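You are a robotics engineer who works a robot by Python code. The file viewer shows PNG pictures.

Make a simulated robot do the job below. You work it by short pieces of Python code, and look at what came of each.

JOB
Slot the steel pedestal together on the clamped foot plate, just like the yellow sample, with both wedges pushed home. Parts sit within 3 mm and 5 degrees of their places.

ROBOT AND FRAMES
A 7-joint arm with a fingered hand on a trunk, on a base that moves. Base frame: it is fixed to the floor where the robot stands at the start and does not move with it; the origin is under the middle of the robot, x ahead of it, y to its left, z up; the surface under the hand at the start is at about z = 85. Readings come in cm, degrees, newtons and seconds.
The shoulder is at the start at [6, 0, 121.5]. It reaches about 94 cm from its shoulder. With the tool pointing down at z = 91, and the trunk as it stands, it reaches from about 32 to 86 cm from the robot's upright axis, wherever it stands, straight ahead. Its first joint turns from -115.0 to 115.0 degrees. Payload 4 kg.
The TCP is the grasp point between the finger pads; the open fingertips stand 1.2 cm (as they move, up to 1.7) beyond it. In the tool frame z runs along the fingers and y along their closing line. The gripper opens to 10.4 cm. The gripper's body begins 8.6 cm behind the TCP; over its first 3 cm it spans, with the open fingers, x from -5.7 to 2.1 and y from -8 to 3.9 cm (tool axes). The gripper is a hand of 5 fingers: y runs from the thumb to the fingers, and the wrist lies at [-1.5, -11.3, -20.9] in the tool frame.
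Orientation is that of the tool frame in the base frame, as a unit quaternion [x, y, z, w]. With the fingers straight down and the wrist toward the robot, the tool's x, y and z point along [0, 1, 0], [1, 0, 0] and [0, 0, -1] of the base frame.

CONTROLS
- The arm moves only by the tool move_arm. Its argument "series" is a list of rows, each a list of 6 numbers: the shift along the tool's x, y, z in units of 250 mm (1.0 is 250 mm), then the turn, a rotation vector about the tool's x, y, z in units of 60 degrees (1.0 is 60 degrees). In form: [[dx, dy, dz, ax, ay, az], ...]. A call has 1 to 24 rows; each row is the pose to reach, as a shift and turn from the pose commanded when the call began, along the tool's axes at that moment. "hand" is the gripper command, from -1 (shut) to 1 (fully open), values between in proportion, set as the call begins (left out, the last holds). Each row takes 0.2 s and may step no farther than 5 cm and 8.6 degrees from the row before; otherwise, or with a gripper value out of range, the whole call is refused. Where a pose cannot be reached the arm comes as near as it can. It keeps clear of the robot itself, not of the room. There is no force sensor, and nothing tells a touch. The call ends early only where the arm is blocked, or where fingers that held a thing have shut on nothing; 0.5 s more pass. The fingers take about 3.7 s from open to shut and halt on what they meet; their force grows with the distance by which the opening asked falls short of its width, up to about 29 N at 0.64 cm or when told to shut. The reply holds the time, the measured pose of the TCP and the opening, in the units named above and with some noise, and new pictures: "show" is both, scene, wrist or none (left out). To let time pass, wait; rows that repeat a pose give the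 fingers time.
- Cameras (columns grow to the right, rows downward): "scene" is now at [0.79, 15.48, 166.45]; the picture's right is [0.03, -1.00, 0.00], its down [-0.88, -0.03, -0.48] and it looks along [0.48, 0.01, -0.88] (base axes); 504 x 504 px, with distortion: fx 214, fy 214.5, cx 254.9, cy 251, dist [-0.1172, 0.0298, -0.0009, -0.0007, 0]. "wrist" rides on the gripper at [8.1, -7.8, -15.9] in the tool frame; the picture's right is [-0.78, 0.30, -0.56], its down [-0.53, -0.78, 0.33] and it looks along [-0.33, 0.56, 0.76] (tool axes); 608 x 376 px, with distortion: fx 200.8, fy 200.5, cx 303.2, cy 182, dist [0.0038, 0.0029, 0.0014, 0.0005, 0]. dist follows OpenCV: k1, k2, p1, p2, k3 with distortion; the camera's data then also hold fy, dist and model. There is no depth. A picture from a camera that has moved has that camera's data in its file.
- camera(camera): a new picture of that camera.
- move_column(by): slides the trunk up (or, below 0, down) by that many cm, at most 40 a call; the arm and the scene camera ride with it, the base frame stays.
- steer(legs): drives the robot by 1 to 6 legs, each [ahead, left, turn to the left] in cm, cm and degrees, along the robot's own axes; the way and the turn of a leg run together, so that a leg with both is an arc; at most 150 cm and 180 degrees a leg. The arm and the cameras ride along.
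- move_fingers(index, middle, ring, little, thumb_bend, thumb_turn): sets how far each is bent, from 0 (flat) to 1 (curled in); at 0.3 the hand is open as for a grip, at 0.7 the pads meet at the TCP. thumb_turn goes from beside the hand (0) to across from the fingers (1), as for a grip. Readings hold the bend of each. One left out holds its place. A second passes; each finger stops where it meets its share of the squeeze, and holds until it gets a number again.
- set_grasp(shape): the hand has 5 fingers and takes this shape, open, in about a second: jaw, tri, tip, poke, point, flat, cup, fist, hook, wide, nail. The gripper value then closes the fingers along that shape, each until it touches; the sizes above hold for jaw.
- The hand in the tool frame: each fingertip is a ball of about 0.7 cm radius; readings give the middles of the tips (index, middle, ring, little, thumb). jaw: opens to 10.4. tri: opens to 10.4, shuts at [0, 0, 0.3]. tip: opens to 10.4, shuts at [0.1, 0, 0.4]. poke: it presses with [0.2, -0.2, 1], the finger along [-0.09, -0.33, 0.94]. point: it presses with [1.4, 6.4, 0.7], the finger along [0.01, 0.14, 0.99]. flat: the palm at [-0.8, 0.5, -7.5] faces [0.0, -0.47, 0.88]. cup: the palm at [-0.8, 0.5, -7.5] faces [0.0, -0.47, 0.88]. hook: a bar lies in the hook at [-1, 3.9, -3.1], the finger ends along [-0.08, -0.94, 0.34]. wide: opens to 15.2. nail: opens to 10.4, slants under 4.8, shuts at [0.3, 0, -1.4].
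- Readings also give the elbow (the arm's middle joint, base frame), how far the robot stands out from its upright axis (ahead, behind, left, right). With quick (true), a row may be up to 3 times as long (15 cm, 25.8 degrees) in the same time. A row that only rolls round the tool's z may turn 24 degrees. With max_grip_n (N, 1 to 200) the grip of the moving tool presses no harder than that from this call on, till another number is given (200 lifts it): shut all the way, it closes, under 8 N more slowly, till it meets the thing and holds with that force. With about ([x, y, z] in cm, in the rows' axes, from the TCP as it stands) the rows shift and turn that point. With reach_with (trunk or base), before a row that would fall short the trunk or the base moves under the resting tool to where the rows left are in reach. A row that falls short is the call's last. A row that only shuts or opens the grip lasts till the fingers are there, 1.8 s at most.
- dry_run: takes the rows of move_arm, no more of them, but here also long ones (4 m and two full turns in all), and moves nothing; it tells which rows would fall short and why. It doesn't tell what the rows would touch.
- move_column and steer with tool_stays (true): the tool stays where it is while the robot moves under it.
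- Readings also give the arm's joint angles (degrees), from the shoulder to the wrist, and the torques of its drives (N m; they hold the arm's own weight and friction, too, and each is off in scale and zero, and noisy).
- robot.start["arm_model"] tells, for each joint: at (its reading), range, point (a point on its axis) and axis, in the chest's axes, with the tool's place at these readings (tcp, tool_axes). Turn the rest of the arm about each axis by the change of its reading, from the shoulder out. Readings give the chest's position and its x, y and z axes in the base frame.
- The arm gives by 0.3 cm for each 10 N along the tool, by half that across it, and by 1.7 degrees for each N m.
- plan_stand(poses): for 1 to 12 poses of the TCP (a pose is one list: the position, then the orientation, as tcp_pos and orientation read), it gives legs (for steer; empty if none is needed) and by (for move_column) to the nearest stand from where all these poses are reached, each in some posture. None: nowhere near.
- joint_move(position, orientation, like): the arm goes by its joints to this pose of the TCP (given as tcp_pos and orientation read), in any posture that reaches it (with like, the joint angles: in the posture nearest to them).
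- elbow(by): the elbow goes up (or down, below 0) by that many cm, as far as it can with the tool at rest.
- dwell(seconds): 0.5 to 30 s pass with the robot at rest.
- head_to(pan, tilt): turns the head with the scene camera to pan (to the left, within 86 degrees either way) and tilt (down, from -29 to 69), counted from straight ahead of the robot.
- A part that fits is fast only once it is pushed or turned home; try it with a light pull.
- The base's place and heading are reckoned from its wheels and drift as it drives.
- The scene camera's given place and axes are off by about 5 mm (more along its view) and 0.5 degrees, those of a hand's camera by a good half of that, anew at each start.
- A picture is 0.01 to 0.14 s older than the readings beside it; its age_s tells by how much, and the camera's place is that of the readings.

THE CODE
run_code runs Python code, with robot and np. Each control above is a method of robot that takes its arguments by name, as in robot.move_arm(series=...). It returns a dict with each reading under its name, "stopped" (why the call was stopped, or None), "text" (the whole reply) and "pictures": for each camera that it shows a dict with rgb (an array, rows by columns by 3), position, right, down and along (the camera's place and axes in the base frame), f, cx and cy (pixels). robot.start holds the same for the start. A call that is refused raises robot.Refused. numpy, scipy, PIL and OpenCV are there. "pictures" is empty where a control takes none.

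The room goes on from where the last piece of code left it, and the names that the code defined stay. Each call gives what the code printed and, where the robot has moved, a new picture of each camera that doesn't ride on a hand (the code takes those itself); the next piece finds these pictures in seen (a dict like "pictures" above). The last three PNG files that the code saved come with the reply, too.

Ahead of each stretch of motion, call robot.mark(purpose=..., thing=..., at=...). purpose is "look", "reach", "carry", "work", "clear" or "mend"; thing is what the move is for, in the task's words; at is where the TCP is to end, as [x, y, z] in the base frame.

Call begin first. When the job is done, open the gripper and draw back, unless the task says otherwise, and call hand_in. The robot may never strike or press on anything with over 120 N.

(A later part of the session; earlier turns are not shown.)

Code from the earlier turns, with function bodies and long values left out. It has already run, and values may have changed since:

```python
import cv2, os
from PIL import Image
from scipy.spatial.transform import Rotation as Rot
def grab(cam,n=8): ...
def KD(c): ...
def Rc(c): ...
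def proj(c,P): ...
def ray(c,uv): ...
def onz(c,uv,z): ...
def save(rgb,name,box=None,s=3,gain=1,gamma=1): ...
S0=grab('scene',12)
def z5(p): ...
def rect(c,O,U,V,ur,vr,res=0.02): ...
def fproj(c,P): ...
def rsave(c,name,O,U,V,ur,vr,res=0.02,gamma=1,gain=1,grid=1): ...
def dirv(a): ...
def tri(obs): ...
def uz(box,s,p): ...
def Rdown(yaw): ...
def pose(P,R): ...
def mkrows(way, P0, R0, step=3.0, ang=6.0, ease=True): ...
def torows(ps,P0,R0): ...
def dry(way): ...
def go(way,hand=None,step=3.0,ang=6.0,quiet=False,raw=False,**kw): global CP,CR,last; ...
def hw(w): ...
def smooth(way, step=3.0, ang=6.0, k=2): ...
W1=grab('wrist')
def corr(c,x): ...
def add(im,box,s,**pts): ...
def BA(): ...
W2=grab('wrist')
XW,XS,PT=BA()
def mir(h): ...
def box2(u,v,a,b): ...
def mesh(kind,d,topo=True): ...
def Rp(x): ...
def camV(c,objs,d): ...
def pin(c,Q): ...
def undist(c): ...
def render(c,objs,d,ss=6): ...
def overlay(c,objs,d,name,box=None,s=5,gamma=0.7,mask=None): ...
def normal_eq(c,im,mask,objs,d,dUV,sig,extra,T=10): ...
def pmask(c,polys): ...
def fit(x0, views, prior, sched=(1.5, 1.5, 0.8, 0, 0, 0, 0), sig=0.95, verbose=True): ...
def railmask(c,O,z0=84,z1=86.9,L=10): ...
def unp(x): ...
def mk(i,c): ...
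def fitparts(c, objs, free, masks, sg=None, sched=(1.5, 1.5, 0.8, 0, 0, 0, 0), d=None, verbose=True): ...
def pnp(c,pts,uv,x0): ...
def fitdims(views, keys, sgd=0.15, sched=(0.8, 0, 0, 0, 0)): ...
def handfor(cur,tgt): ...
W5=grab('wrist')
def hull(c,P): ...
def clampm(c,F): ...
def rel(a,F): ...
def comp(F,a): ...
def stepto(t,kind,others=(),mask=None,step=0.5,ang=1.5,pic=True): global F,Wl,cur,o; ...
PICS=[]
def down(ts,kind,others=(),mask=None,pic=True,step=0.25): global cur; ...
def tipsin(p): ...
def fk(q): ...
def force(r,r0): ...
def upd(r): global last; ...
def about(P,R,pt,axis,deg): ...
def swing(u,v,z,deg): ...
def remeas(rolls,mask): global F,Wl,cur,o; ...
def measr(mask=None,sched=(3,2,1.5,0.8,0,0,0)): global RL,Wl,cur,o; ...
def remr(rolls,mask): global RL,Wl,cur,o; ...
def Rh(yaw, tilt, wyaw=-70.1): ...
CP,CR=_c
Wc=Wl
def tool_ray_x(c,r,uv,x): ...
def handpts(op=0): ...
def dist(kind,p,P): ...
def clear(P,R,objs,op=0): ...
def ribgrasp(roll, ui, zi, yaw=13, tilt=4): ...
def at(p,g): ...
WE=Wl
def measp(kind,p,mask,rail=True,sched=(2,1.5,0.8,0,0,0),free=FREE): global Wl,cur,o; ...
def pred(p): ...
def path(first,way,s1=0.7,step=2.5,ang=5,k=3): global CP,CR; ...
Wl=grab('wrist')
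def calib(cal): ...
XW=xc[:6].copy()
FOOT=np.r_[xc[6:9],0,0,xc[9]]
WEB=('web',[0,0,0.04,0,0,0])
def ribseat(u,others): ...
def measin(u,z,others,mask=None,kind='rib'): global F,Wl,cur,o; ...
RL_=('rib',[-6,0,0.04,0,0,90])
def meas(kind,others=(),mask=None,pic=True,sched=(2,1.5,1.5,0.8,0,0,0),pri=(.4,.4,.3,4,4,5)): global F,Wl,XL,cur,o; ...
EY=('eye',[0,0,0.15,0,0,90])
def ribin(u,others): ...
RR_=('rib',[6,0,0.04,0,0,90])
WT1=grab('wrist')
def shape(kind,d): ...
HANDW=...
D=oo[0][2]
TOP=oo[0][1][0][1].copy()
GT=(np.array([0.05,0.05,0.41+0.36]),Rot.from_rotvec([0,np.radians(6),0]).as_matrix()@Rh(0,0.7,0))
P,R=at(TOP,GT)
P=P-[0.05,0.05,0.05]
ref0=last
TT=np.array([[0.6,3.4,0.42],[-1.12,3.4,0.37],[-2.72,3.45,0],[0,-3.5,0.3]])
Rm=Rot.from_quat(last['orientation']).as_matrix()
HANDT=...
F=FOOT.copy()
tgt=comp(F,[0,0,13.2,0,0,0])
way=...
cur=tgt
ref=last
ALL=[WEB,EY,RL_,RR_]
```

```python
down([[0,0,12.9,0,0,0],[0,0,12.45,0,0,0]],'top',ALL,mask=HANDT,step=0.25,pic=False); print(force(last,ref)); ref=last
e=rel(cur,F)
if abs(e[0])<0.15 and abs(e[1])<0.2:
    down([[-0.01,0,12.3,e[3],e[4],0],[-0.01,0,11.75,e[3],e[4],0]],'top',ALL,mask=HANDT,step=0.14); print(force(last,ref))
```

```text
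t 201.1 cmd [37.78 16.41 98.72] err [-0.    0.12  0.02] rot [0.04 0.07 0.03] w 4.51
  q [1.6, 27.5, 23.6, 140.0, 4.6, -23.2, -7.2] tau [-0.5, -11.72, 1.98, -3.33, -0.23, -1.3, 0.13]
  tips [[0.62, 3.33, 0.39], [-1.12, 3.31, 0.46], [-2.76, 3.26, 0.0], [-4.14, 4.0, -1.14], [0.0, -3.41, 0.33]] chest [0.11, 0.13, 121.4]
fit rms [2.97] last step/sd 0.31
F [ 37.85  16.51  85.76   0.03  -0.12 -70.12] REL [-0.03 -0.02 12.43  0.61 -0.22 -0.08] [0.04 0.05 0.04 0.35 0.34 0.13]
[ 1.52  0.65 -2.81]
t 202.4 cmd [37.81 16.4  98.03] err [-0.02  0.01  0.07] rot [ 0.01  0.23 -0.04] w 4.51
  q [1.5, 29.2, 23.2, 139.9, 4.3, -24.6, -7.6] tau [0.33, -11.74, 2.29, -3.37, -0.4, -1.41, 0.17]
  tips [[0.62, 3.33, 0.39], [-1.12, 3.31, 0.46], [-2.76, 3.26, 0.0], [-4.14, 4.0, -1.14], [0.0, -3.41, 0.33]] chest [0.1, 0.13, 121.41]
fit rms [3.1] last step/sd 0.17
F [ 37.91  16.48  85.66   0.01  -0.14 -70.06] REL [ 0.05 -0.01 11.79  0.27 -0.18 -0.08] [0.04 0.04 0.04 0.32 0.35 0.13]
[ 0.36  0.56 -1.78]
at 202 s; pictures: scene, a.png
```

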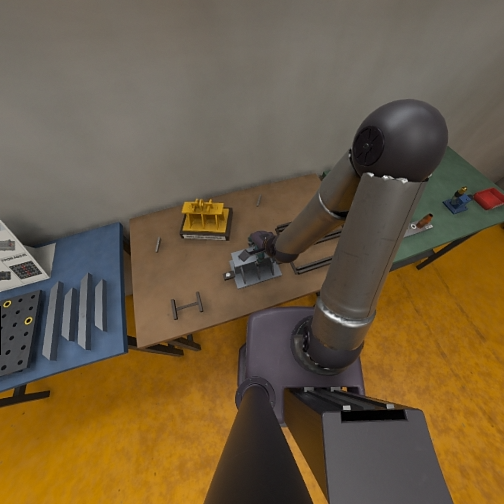

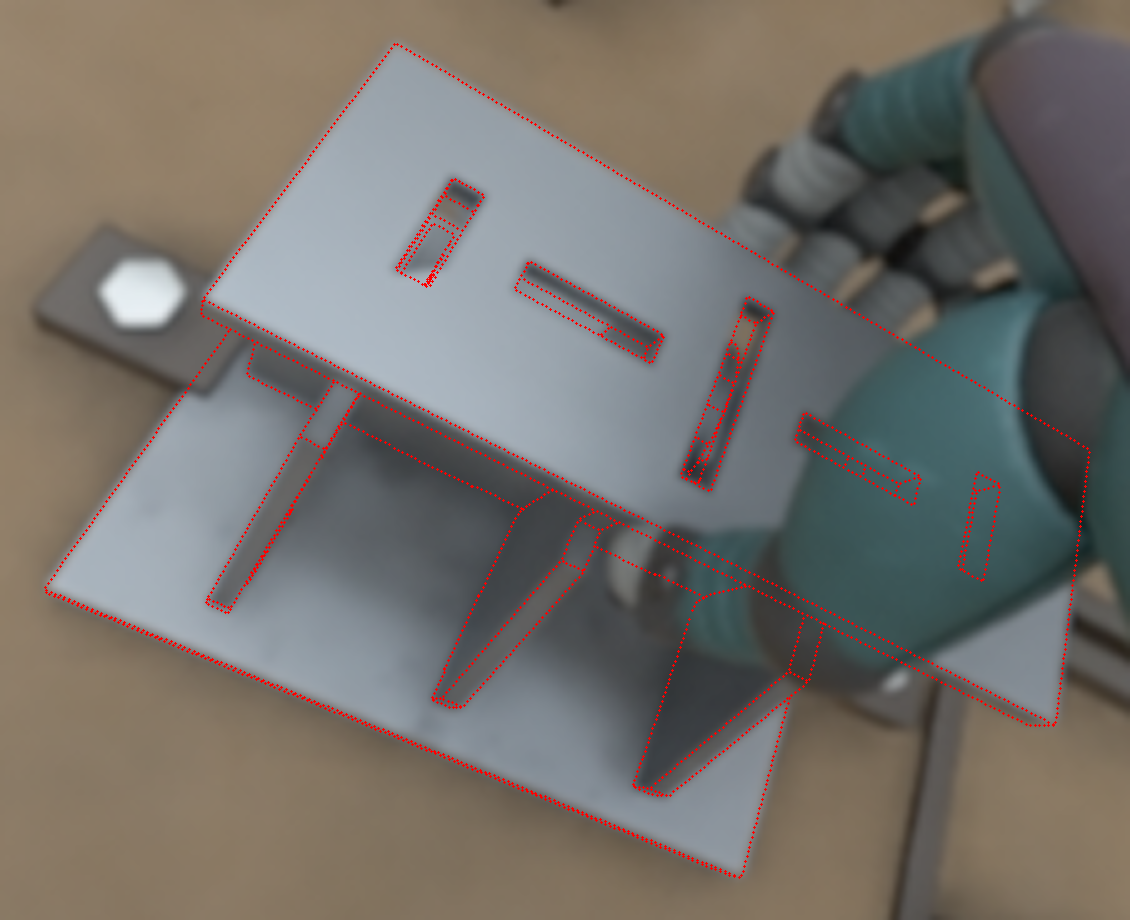

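```python
ref=last
down([[0,0,11.0,0.1,-0.1,0]],'top',ALL,mask=HANDT,step=0.2,pic=False); f=force(last,ref); print(f); e=rel(cur,F)
if f[2]<3 and e[2]<11.2:
    down([[0,-0.02,10.9,e[3],e[4],0],[0,-0.02,10.4,e[3],e[4],0]],'top',ALL,mask=HANDT,step=0.14); print(force(last,ref))
```

```text
t 203.6 cmd [37.81 16.45 97.24] err [0.17 0.04 0.09] rot [ 0.02 -0.12 -0.13] w 4.51
  q [0.9, 31.1, 22.6, 139.6, 4.4, -26.2, -8.0] tau [-0.36, -12.29, 1.91, -2.49, -0.28, -1.39, 0.14]
  tips [[0.62, 3.33, 0.39], [-1.12, 3.31, 0.46], [-2.76, 3.26, 0.0], [-4.14, 4.0, -1.14], [0.0, -3.41, 0.33]] chest [0.1, 0.13, 121.41]
fit rms [2.88] last step/sd 0.26
F [ 37.77  16.57  85.75  -0.19  -0.12 -70.12] REL [ 0.01  0.05 11.02  0.73 -0.28 -0.12] [0.04 0.04 0.04 0.35 0.35 0.14]
[ 1.83  1.18 -2.98]
t 204.9 cmd [37.75 16.44 96.62] err [0.06 0.16 0.01] rot [ 0.02 -0.12 -0.25] w 4.51
  q [0.4, 32.7, 22.2, 139.5, 4.5, -27.6, -8.4] tau [0.27, -12.31, 2.15, -3.39, -0.42, -1.38, 0.15]
  tips [[0.62, 3.33, 0.39], [-1.12, 3.31, 0.46], [-2.76, 3.26, 0.0], [-4.14, 4.0, -1.14], [0.0, -3.41, 0.33]] chest [0.11, 0.13, 121.4]
fit rms [2.92] last step/sd 0.22
F [ 37.86  16.47  85.71   0.    -0.08 -70.08] REL [-0.08  0.05 10.34  0.95 -0.23 -0.11] [0.03 0.04 0.04 0.34 0.35 0.14]
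[ 0.51  0.43 -1.24]
at 205 s; pictures: scene, a.png
```

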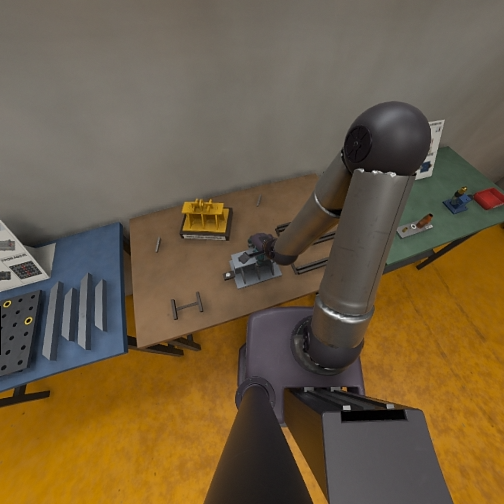

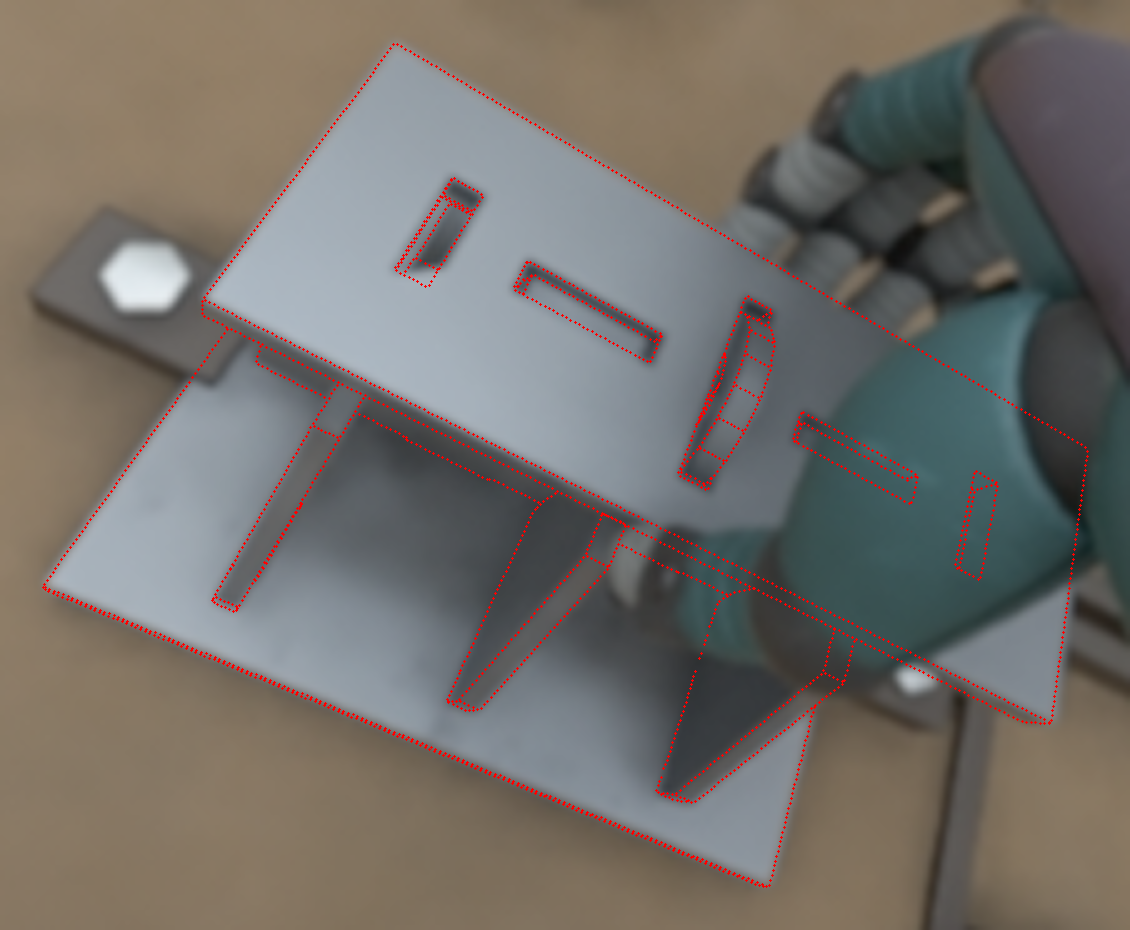

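```python
ref=last
down([[-0.02,0.01,10.1,0.6,-0.1,0],[-0.02,0.01,8.2,0.6,-0.1,0]],'top',ALL,mask=HANDT,step=0.25,pic=True); f=force(last,ref); print(f,XL); e=rel(cur,F)
if f[2]<4 and e[2]<8.45:
    down([[0,0,8.05,0.3,0,0],[0,0,7.5,0.3,0,0]],'top',ALL,mask=HANDT,step=0.14); print(force(last,ref))
```

```text
t 207.2 cmd [37.73 16.36 94.48] err [0.09 0.09 0.05] rot [-0.09  0.12  0.1 ] w 4.48
  q [0.3, 37.8, 21.1, 138.4, 2.9, -30.7, -9.2] tau [-0.24, -13.29, 2.11, -1.96, -0.46, -1.33, 0.16]
  tips [[0.62, 3.33, 0.39], [-1.12, 3.31, 0.46], [-2.76, 3.26, 0.0], [-4.14, 4.0, -1.14], [0.0, -3.41, 0.33]] chest [0.12, 0.13, 121.4]
fit rms [2.86] last step/sd 0.12
F [ 37.92  16.45  85.63   0.09  -0.15 -70.17] REL [-0.    0.08  8.13  0.56 -0.08  0.12] [0.03 0.04 0.06 0.4  0.49 0.18]
[ 3.45  1.77 -6.31] [[ 37.92  16.45  85.63   0.09  -0.15 -70.17]
 [ -0.     0.08   8.13   0.56  -0.08   0.12]
 [  0.01   0.     0.04   0.02   0.05   0.04]
 [ -0.02  -0.02   0.06  -0.09  -0.09  89.94]
 [ -6.    -0.01   0.04  -0.06   0.    89.99]
 [  5.97  -0.02  -0.05   0.01  -0.05  89.83]]
t 208.5 cmd [37.66 16.33 93.86] err [0.08 0.04 0.1 ] rot [-0.08 -0.15  0.22] w 4.49
  q [0.1, 39.4, 20.8, 138.2, 2.6, -32.0, -9.4] tau [0.63, -13.07, 2.13, -1.12, -0.36, -1.13, 0.15]
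  tips [[0.51, 3.31, 0.36], [-1.09, 3.31, 0.37], [-2.76, 3.26, 0.0], [-4.14, 4.0, -1.14], [0.0, -3.41, 0.33]] chest [0.13, 0.15, 121.41]
fit rms [2.79] last step/sd 0.30
F [ 37.84  16.4   85.55  -0.05  -0.15 -70.11] REL [-0.02 -0.04  7.63  0.31  1.4  -0.38] [0.02 0.03 0.04 0.43 0.32 0.14]
[ 4.83  3.71 -7.81]
at 208 s; pictures: scene, a.png
```

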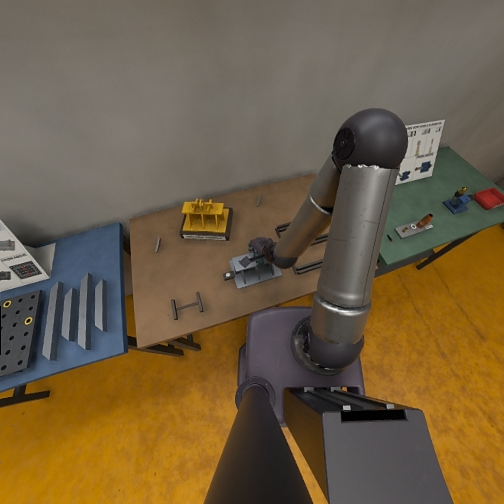

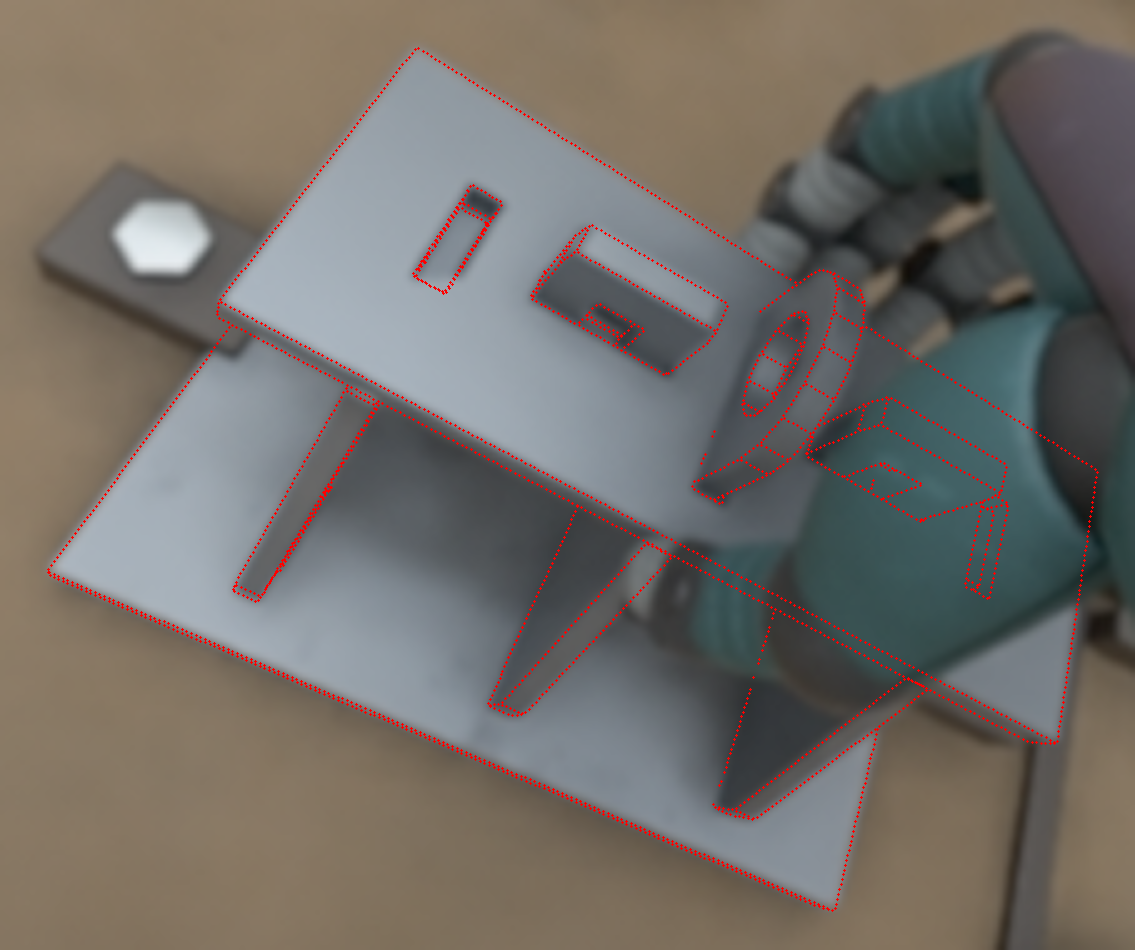

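```python
print(XL,tipsin(cur))
a=np.hstack([rsave(corr(c,XW),None,comp(F,[-6,0,z,0,0,0])[:3],dirv(-70.1),dirv(19.9),(-1.5,1.5),(-2,2),res=0.005,gamma=1.0,gain=1.6) for c,z in [(PICS[-2],8.9),(PICS[-1],8.55)]]); Image.fromarray(a).save('b.png')
```

```text
[[ 37.84  16.4   85.55  -0.05  -0.15 -70.11]
 [ -0.02  -0.04   7.63   0.31   1.4   -0.38]
 [  0.01  -0.01   0.01   0.05   0.04   0.07]
 [ -0.03  -0.01   0.1   -0.17  -0.    89.96]
 [ -6.01   0.01   0.06   0.     0.04  89.91]
 [  5.98  -0.02  -0.03   0.01  -0.05  89.82]] [[-0.62  3.23  0.47]
 [ 0.97  3.28  0.28]
 [ 2.67  3.28  0.47]
 [ 4.14  4.06  1.44]
 [ 0.08 -3.47  0.47]]
at 208 s; pictures: b.png
```

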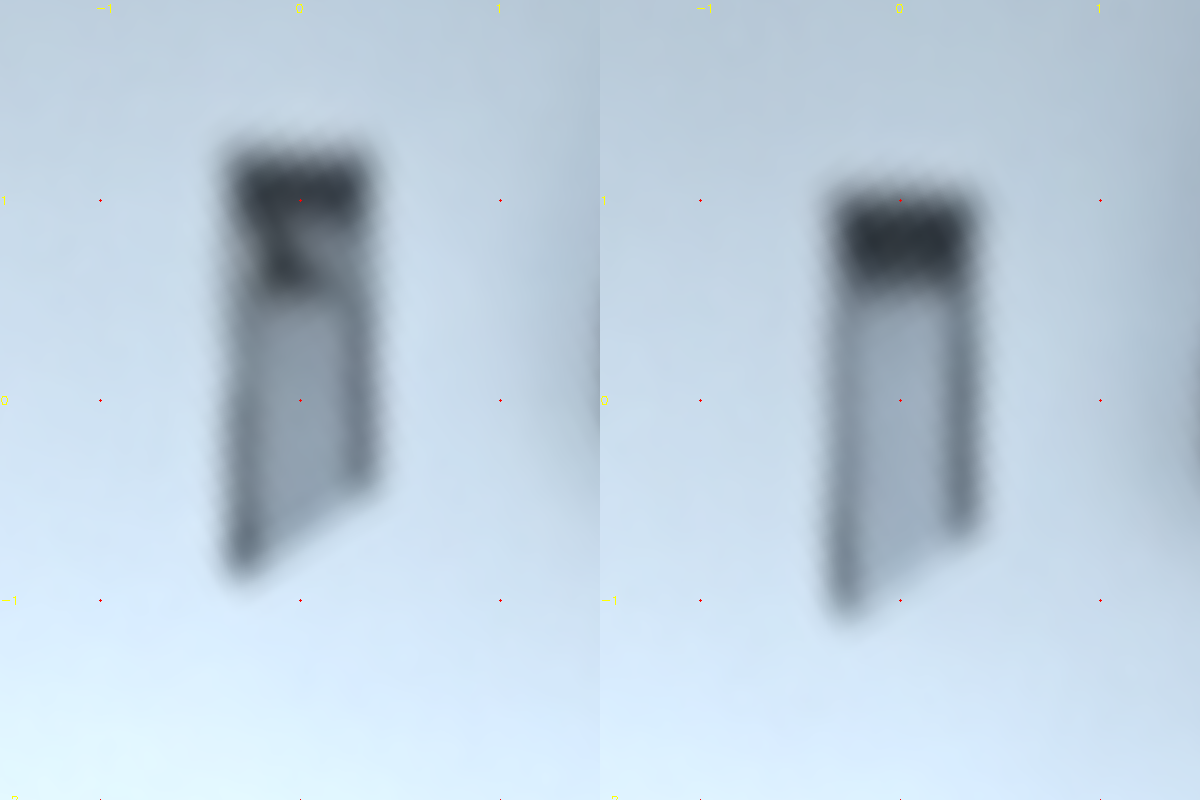

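```python
ref=last
down([[0,0,7.3,0.3,0.6,-0.2]],'top',ALL,mask=HANDT,step=0.14); f=force(last,ref); print(f); e=rel(cur,F)
if f[2]<4 and e[2]<7.5 and abs(e[4])<1.8:
    down([[0,0,6.85,0.2,0,-0.1]],'top',ALL,mask=HANDT,step=0.14); print(force(last,ref))
```

```text
t 209.2 cmd [37.71 16.33 93.53] err [0.12 0.06 0.25] rot [0.33 0.21 0.05] w 4.49
  q [-0.8, 39.6, 20.3, 138.0, 3.5, -32.1, -9.8] tau [-0.08, -13.1, 2.02, -0.95, -0.34, -0.61, -0.02]
  tips [[0.51, 3.31, 0.36], [-1.09, 3.31, 0.37], [-2.76, 3.26, 0.0], [-4.14, 4.0, -1.14], [0.0, -3.41, 0.33]] chest [0.11, 0.14, 121.41]
fit rms [2.91] last step/sd 0.61
F [ 37.75  16.4   85.69  -0.04  -0.21 -70.13] REL [-0.06  0.02  7.43  0.42  2.52 -0.31] [0.02 0.03 0.04 0.43 0.35 0.15]
[ 0.47 -0.63  3.02]
at 209 s; pictures: scene, a.png
```

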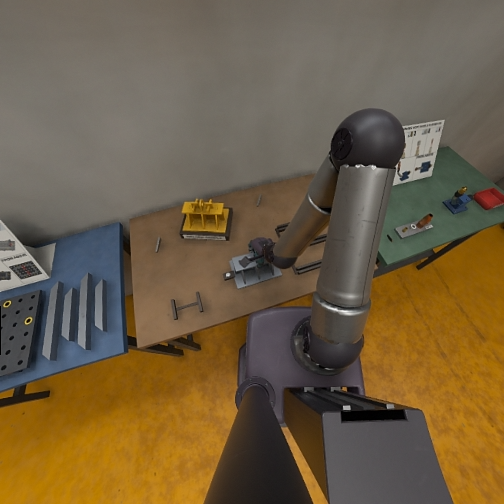

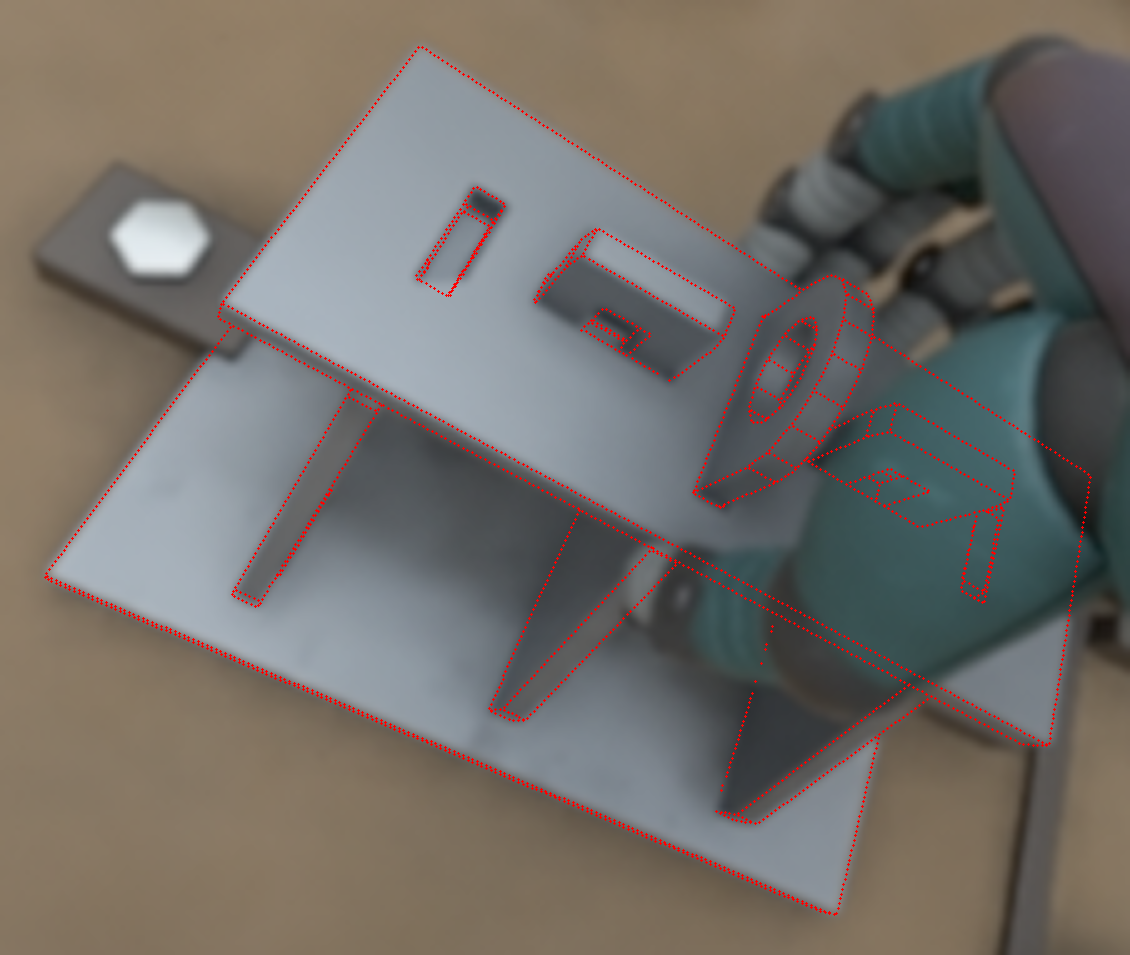

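```python
def slotpic(items):
    a=np.hstack([rsave(corr(c,XW),None,comp(p,[-6,0,0.0,0,0,0])[:3],Rp(p)[:,0],Rp(p)[:,1],(-1.0,1.0),(-1.5,2),res=0.005,gamma=1.0,gain=1.6) for c,p in items]); Image.fromarray(a).save('b.png')
    for c,p in items: print(rect(corr(c,XW),comp(p,[-6,0,0.0,0,0,0])[:3],Rp(p)[:,0],Rp(p)[:,1],(-0.6,0.61),(0,0.6),res=0.06).mean((0,2)).round(0))
it=[(Wl,cur.copy())]
go([(CP-0.35*dirv(-70)+[0,0,-0.05],CR)],step=0.12)
meas('top',ALL,mask=HANDT); print(force(last,ref),XL); it.append((Wl,cur.copy())); slotpic(it)
```

```text
t 210.1 cmd [37.59 16.66 93.48] err [ 0.2  -0.1  -0.02] rot [ 0.07  0.26 -0.2 ] w 4.49
  q [-1.6, 40.1, 20.0, 138.0, 4.5, -32.8, -10.0] tau [-1.53, -13.43, 3.54, -0.77, -0.74, -0.72, 0.15]
  tips [[0.51, 3.31, 0.36], [-1.09, 3.31, 0.37], [-2.76, 3.26, 0.0], [-4.14, 4.0, -1.14], [0.0, -3.41, 0.33]] chest [0.15, 0.17, 121.54]
fit rms [3.36] last step/sd 0.58
F [ 37.79  16.38  85.48   0.09  -0.21 -70.13] REL [-0.1   0.16  7.13 -1.5   0.02 -0.44] [0.03 0.04 0.05 1.78 0.56 0.24]
[ 2.01 -3.74  0.01] [[ 37.79  16.38  85.48   0.09  -0.21 -70.13]
 [ -0.1    0.16   7.13  -1.5    0.02  -0.44]
 [  0.01  -0.01  -0.     0.11   0.04   0.09]
 [ -0.03  -0.02   0.09  -0.15  -0.01  89.94]
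 [ -6.01  -0.02   0.03  -0.11  -0.01  89.97]
 [  5.98  -0.02  -0.04   0.07  -0.08  89.81]]
[136. 136. 134. 127. 112.  97.  92.  98. 104. 107. 109. 110. 111. 109. 101.  87.  82.  94. 114. 128. 133.]
[132. 131. 128. 118. 104.  95. 101. 115. 127. 131. 131. 131. 131. 130. 125. 115. 104. 104. 113. 123. 127.]
at 210 s; pictures: scene, a.png, b.png
```

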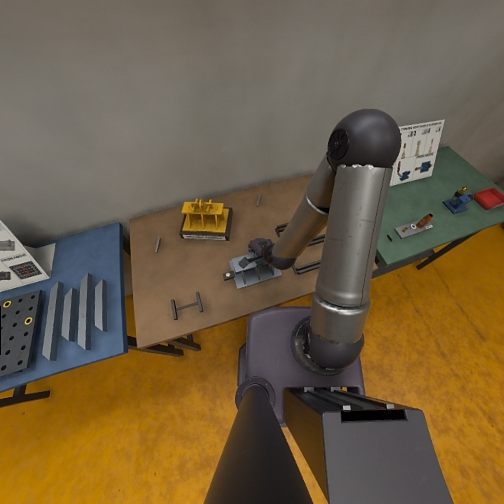

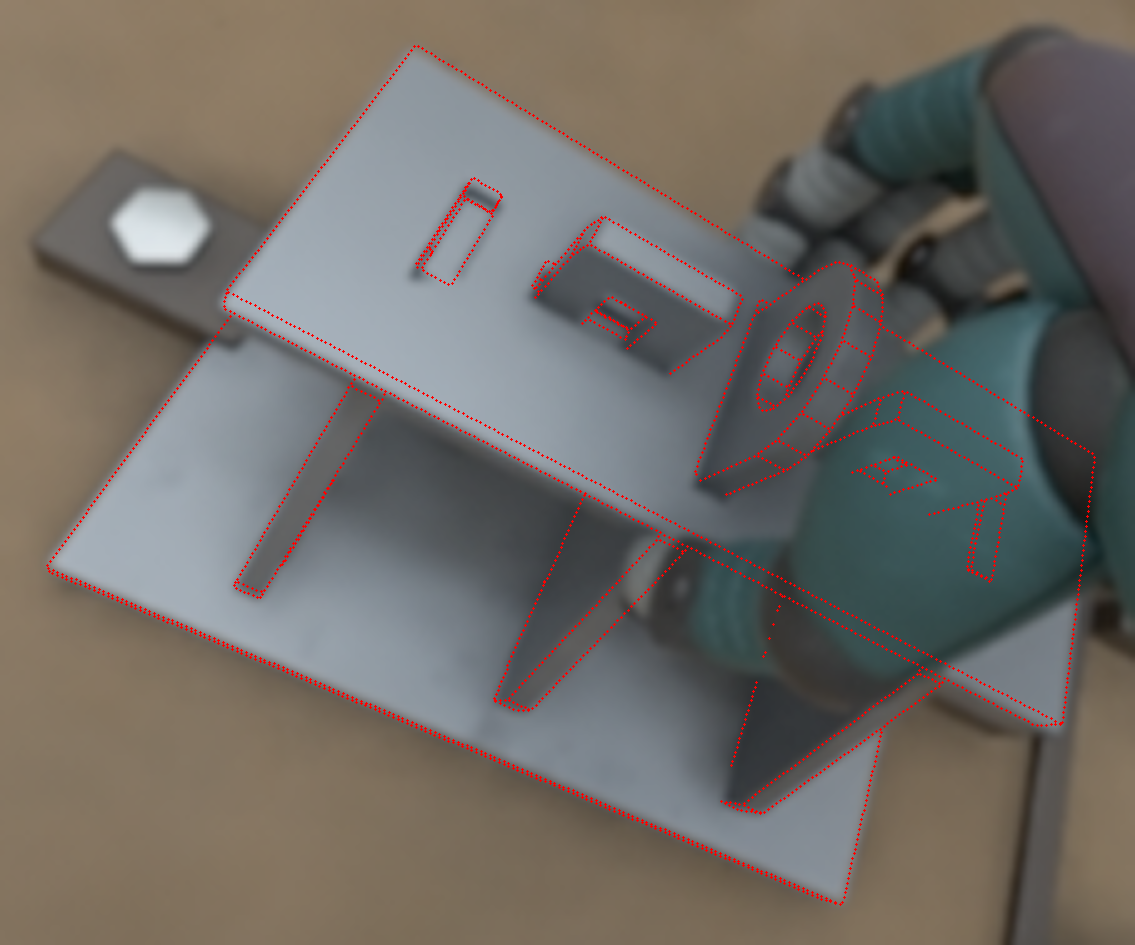

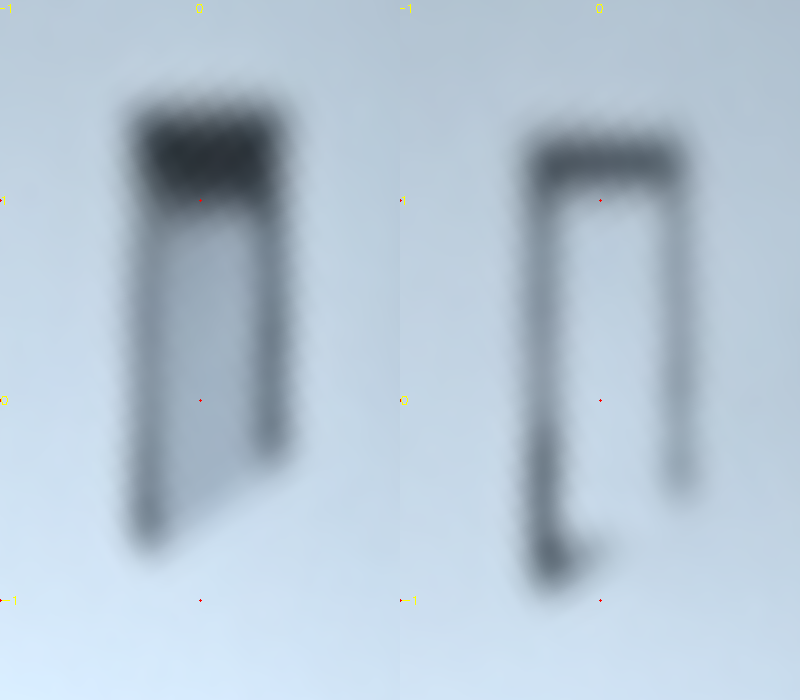

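```python
go([(CP+0.2*dirv(-70)+[0,0,-0.55],CR)],step=0.15)
cur=comp(F,[0,0,7.0,0,0,0]); meas('top',ALL,mask=HANDT,pri=(.06,.06,.3,1,1,.5)); print(force(last,ref),XL,tipsin(cur))
```

```text
t 211.1 cmd [37.65 16.47 92.93] err [0.02 0.12 0.23] rot [ 0.04 -0.   -0.05] w 4.46
  q [-1.5, 40.8, 19.9, 137.8, 3.9, -33.3, -10.1] tau [0.29, -11.35, 2.06, -0.91, -0.43, -0.58, 0.08]
  tips [[0.51, 3.31, 0.36], [-1.1, 3.32, 0.47], [-2.76, 3.26, 0.0], [-4.14, 4.0, -1.14], [-0.13, -3.39, 0.27]] chest [0.11, 0.06, 121.44]
fit rms [2.77] last step/sd 0.15
F [ 37.82  16.49  85.57   0.09  -0.33 -70.14] REL [-0.07  0.    6.95  0.57 -0.26 -0.05] [0.02 0.03 0.05 0.39 0.44 0.17]
[-0.48 -1.66  6.37] [[ 37.82  16.49  85.57   0.09  -0.33 -70.14]
 [ -0.07   0.     6.95   0.57  -0.26  -0.05]
 [  0.01  -0.     0.02   0.06   0.03   0.03]
 [ -0.02  -0.02   0.1   -0.09  -0.01  89.96]
 [ -6.    -0.     0.07  -0.07   0.01  90.01]
 [  5.98  -0.03  -0.04   0.06  -0.08  89.81]] [[-0.65  3.2   0.32]
 [ 0.93  3.24 -0.  ]
 [ 2.64  3.22  0.24]
 [ 4.14  4.01  1.18]
 [ 0.14 -3.48  0.4 ]]
at 211 s; pictures: scene, a.png
```

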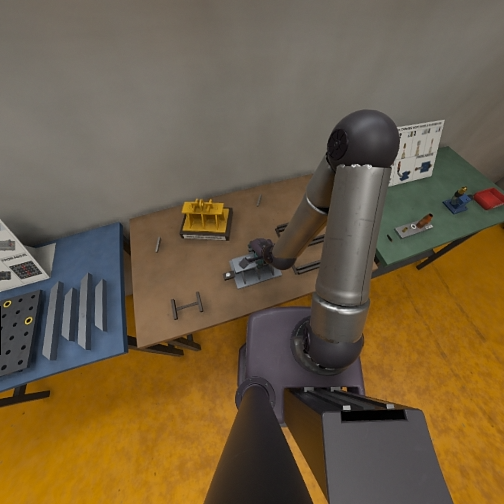

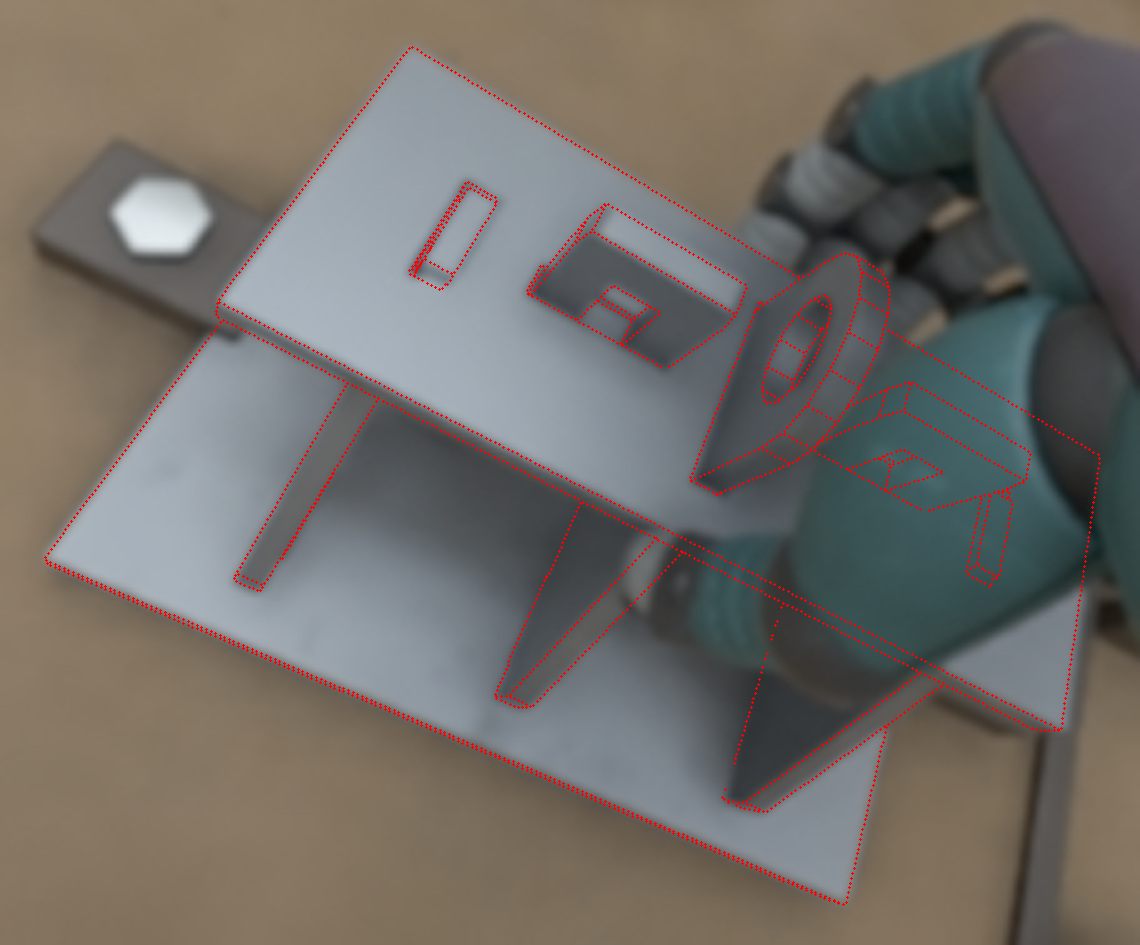

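```python
robot.mark(purpose='clear',thing='top plate',at=list(map(float,CP+[0,0,9])))
go([(CP+[0,0,0.15],CR)]*5,raw=True,hand=hw(8.0),quiet=True)
go(smooth([(CP+[0,0,9],CR)],step=2,k=3),raw=True)
meas('top',ALL,mask=HANDW,pri=(.06,.06,.3,1,1,.5),pic=False); print(XL); TP=('top',[-0.03,0,6.96,0,0,0])
def crop(c,P,r=22,s=10,gamma=0.8):
    cc=corr(c,XW if c['rgb'].shape[0]<400 else XS); u,v=np.round(fproj(cc,np.array(P,float))[0]).astype(int)
    a=np.pad(255*(c['rgb']/255)**gamma,((r,r),(r,r),(0,0)))[v:v+2*r,u:u+2*r]; print(u-r,v-r)
    return cv2.resize(a.astype(np.uint8),None,fx=s,fy=s,interpolation=cv2.INTER_CUBIC)
Image.fromarray(np.vstack([np.hstack([crop(c,(73.7,15.7,85.7)) for c in (W1,W2,WE)]),np.hstack([crop(c,(47.3,60.5,85.7)) for c in (WT1,WE,S0)])])).save('a.png')
```

```text
t 214.5 cmd [ 37.65  16.47 102.08] err [0.08 0.01 0.07] rot [0.07 0.24 0.12] w 7.99
  q [3.8, 18.9, 26.2, 139.5, 4.0, -13.5, -4.6] tau [0.36, -9.46, 1.59, -3.72, -0.27, -0.66, 0.12]
  tips [[0.58, 4.69, 0.43], [-1.07, 4.78, 0.36], [-2.85, 4.81, 0.06], [-4.27, 4.72, -1.42], [-0.05, -4.76, 0.31]] chest [0.08, 0.05, 121.43]
fit rms [3.28] last step/sd 0.18
F [ 37.74  16.42  85.64   0.17  -0.13 -70.13] REL [-0.09  0.01  6.75  0.28 -0.49 -0.16] [0.03 0.03 0.1  0.81 0.8  0.23]
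[[ 37.74  16.42  85.64   0.17  -0.13 -70.13]
 [ -0.09   0.01   6.75   0.28  -0.49  -0.16]
 [ -0.    -0.    -0.02   0.04   0.03   0.01]
 [ -0.03  -0.     0.12  -0.15  -0.04  89.91]
 [ -6.01  -0.01   0.04  -0.06   0.    90.  ]
 [  5.98  -0.    -0.    -0.01  -0.01  89.9 ]]
213 42
230 2
246 68
271 49
77 13
136 223
at 214 s; pictures: scene, a.png
```

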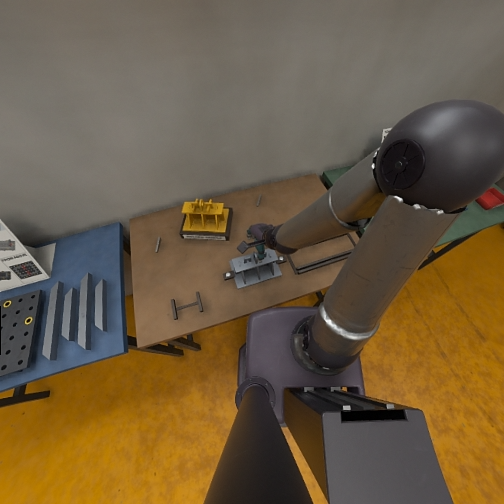

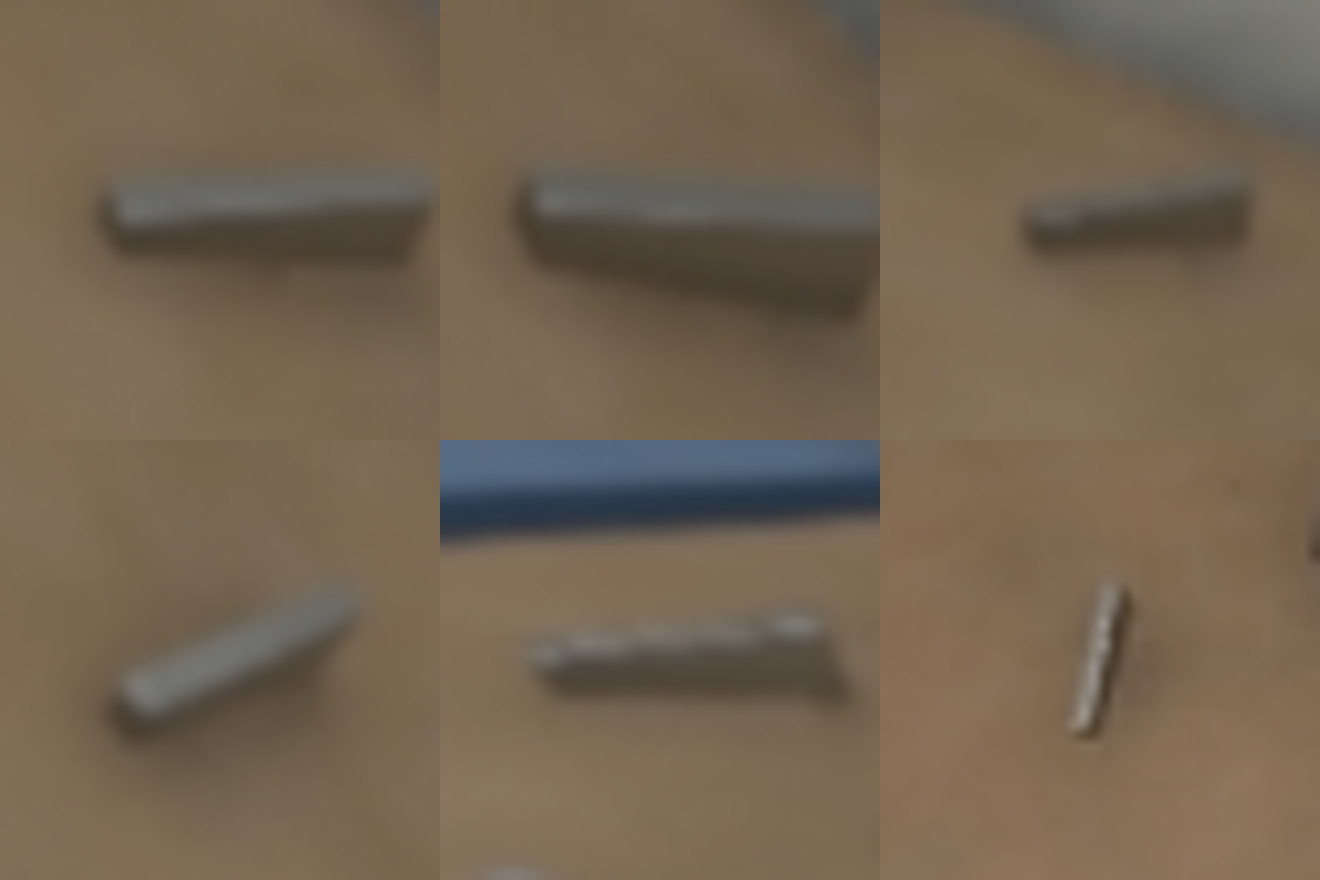

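```python
D.update(kL=3.5,k0=1.2,k1=2.3,kt=0.8)
K2=np.array([74.9,15.6,84.95,0,0,169.]); K1=np.array([47.3,60.5,84.95,0,0,184.])
def cp(x0,y0,ox,oy,q): return (x0+(q[0]-ox+.5)/10-.5,y0+(q[1]-oy+.5)/10-.5)
cW=lambda c:corr(c,XW)
a=tri([(cW(W1),cp(213,42,0,0,(113,205))),(cW(W2),cp(230,2,440,0,(533,196))),(cW(WE),cp(246,68,880,0,(1030,215))),(corr(S0,XS),z5([(687,232)])[0])]); b=tri([(cW(W1),cp(213,42,0,0,(430,188))),(cW(WE),cp(246,68,880,0,(1250,183))),(corr(S0,XS),z5([(703,175)])[0])]); print(a,b)
K2[:2]=(a[0]+b[0])[:2]/2; K2[5]=np.degrees(np.arctan2(*(a[0]-b[0])[1::-1]))%360
a=tri([(cW(WT1),cp(271,49,0,440,(135,703))),(cW(WE),cp(77,13,440,440,(532,657))),(corr(S0,XS),cp(136,223,880,440,(1083,732)))]); b=tri([(cW(WT1),cp(271,49,0,440,(355,593))),(cW(WE),cp(77,13,440,440,(822,622))),(corr(S0,XS),cp(136,223,880,440,(1114,582)))]); print(a,b)
K1[:2]=(a[0]+b[0])[:2]/2; K1[5]=np.degrees(np.arctan2(*(a[0]-b[0])[1::-1]))%360
print(K1,K2)
SM=pnp(W5,[(-9.5,-6.5,0),(9.5,-6.5,0),(9.5,6.5,0),(-8.5,-2.92,7.73),(8.5,-2.92,7.73),(8.5,2.92,7.73)],[uz((0,0),2.4,q) for q in [(609,80),(724,292),(815,290)]]+[uz((260,0),10,q) for q in [(347,12),(832,850),(1000,878)]],[58,36,88.5,0,0,-92])
cams=[W5,WT1,WE,Wc]
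def mks(i,c):
    def f(x):
        d=dict(D); d.update(zip(['kL','k0','k1','kt'],x[6:10])); S_=np.r_[x[:3],0,0,x[3]]
        return corr(cW(c),x[10+6*i:16+6*i]),[('foot',S_)]+[(k,comp(S_,p)) for k,p in [('web',[0]*6),('eye',[0,0,0,0,0,90]),('rib',[-6,0,0,0,0,90]),('rib',[6,0,0,0,0,90]),('top',[0,0,6.95,0,0,0]),('wedge',[-3,x[4],7.73,0,0,90]),('wedge',[3,x[5],7.73,0,0,90])]],d
    return f
x0=np.r_[SM[:3],SM[5],0,0,3.5,1.2,2.3,0.8,np.zeros(24)]; s=np.r_[1,1,1,3,1,1,.3,.3,.3,.1,([.1]*3+[.15]*3)*4]
vs=[(c,[HANDW],mks(i,c)) for i,c in enumerate(cams)]
x,sd=fit(x0,vs,lambda x:(x-x0)/s,sched=(2,1.5,1.5,0.8,0.8,0,0,0),sig=0.9); print(x[:10],sd[:10]); XSM=x
overlay(*vs[0][2](x),'a.png',s=9); overlay(*vs[1][2](x),'b.png',s=9);
```

```text
(array([71.19, 16.33, 85.83]), [array([-0.48,  0.53]), array([-0.37, -0.41]), array([-0.82,  0.83]), array([ 0.22, -0.96])]) (array([78.12, 14.88, 86.48]), [array([-0.89,  0.44]), array([-0.48,  0.38]), array([ 0.22, -0.75])])
(array([44.09, 60.5 , 85.69]), [array([-1.03, -0.22]), array([-1.23,  0.12]), array([ 0.45, -0.86])]) (array([51.11, 60.56, 86.71]), [array([-0.59,  0.28]), array([-0.57, -0.13]), array([ 0.17, -0.45])])
[ 47.6   60.53  84.95   0.     0.   180.49] [ 74.65  15.6   84.95   0.     0.   168.14]
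pnp [ 59.66  39.41  89.73   0.76  -0.2  -92.8 ] 1.118982218245236
fit rms [4.34 4.86 4.91 4.69] last step/sd 0.17
[ 59.27  39.2   89.82 -92.22   0.29   0.26   3.4    1.11   2.03   0.79] [0.07 0.08 0.07 0.13 0.08 0.05 0.05 0.05 0.03 0.06]
at 214 s; pictures: a.png, b.png
```

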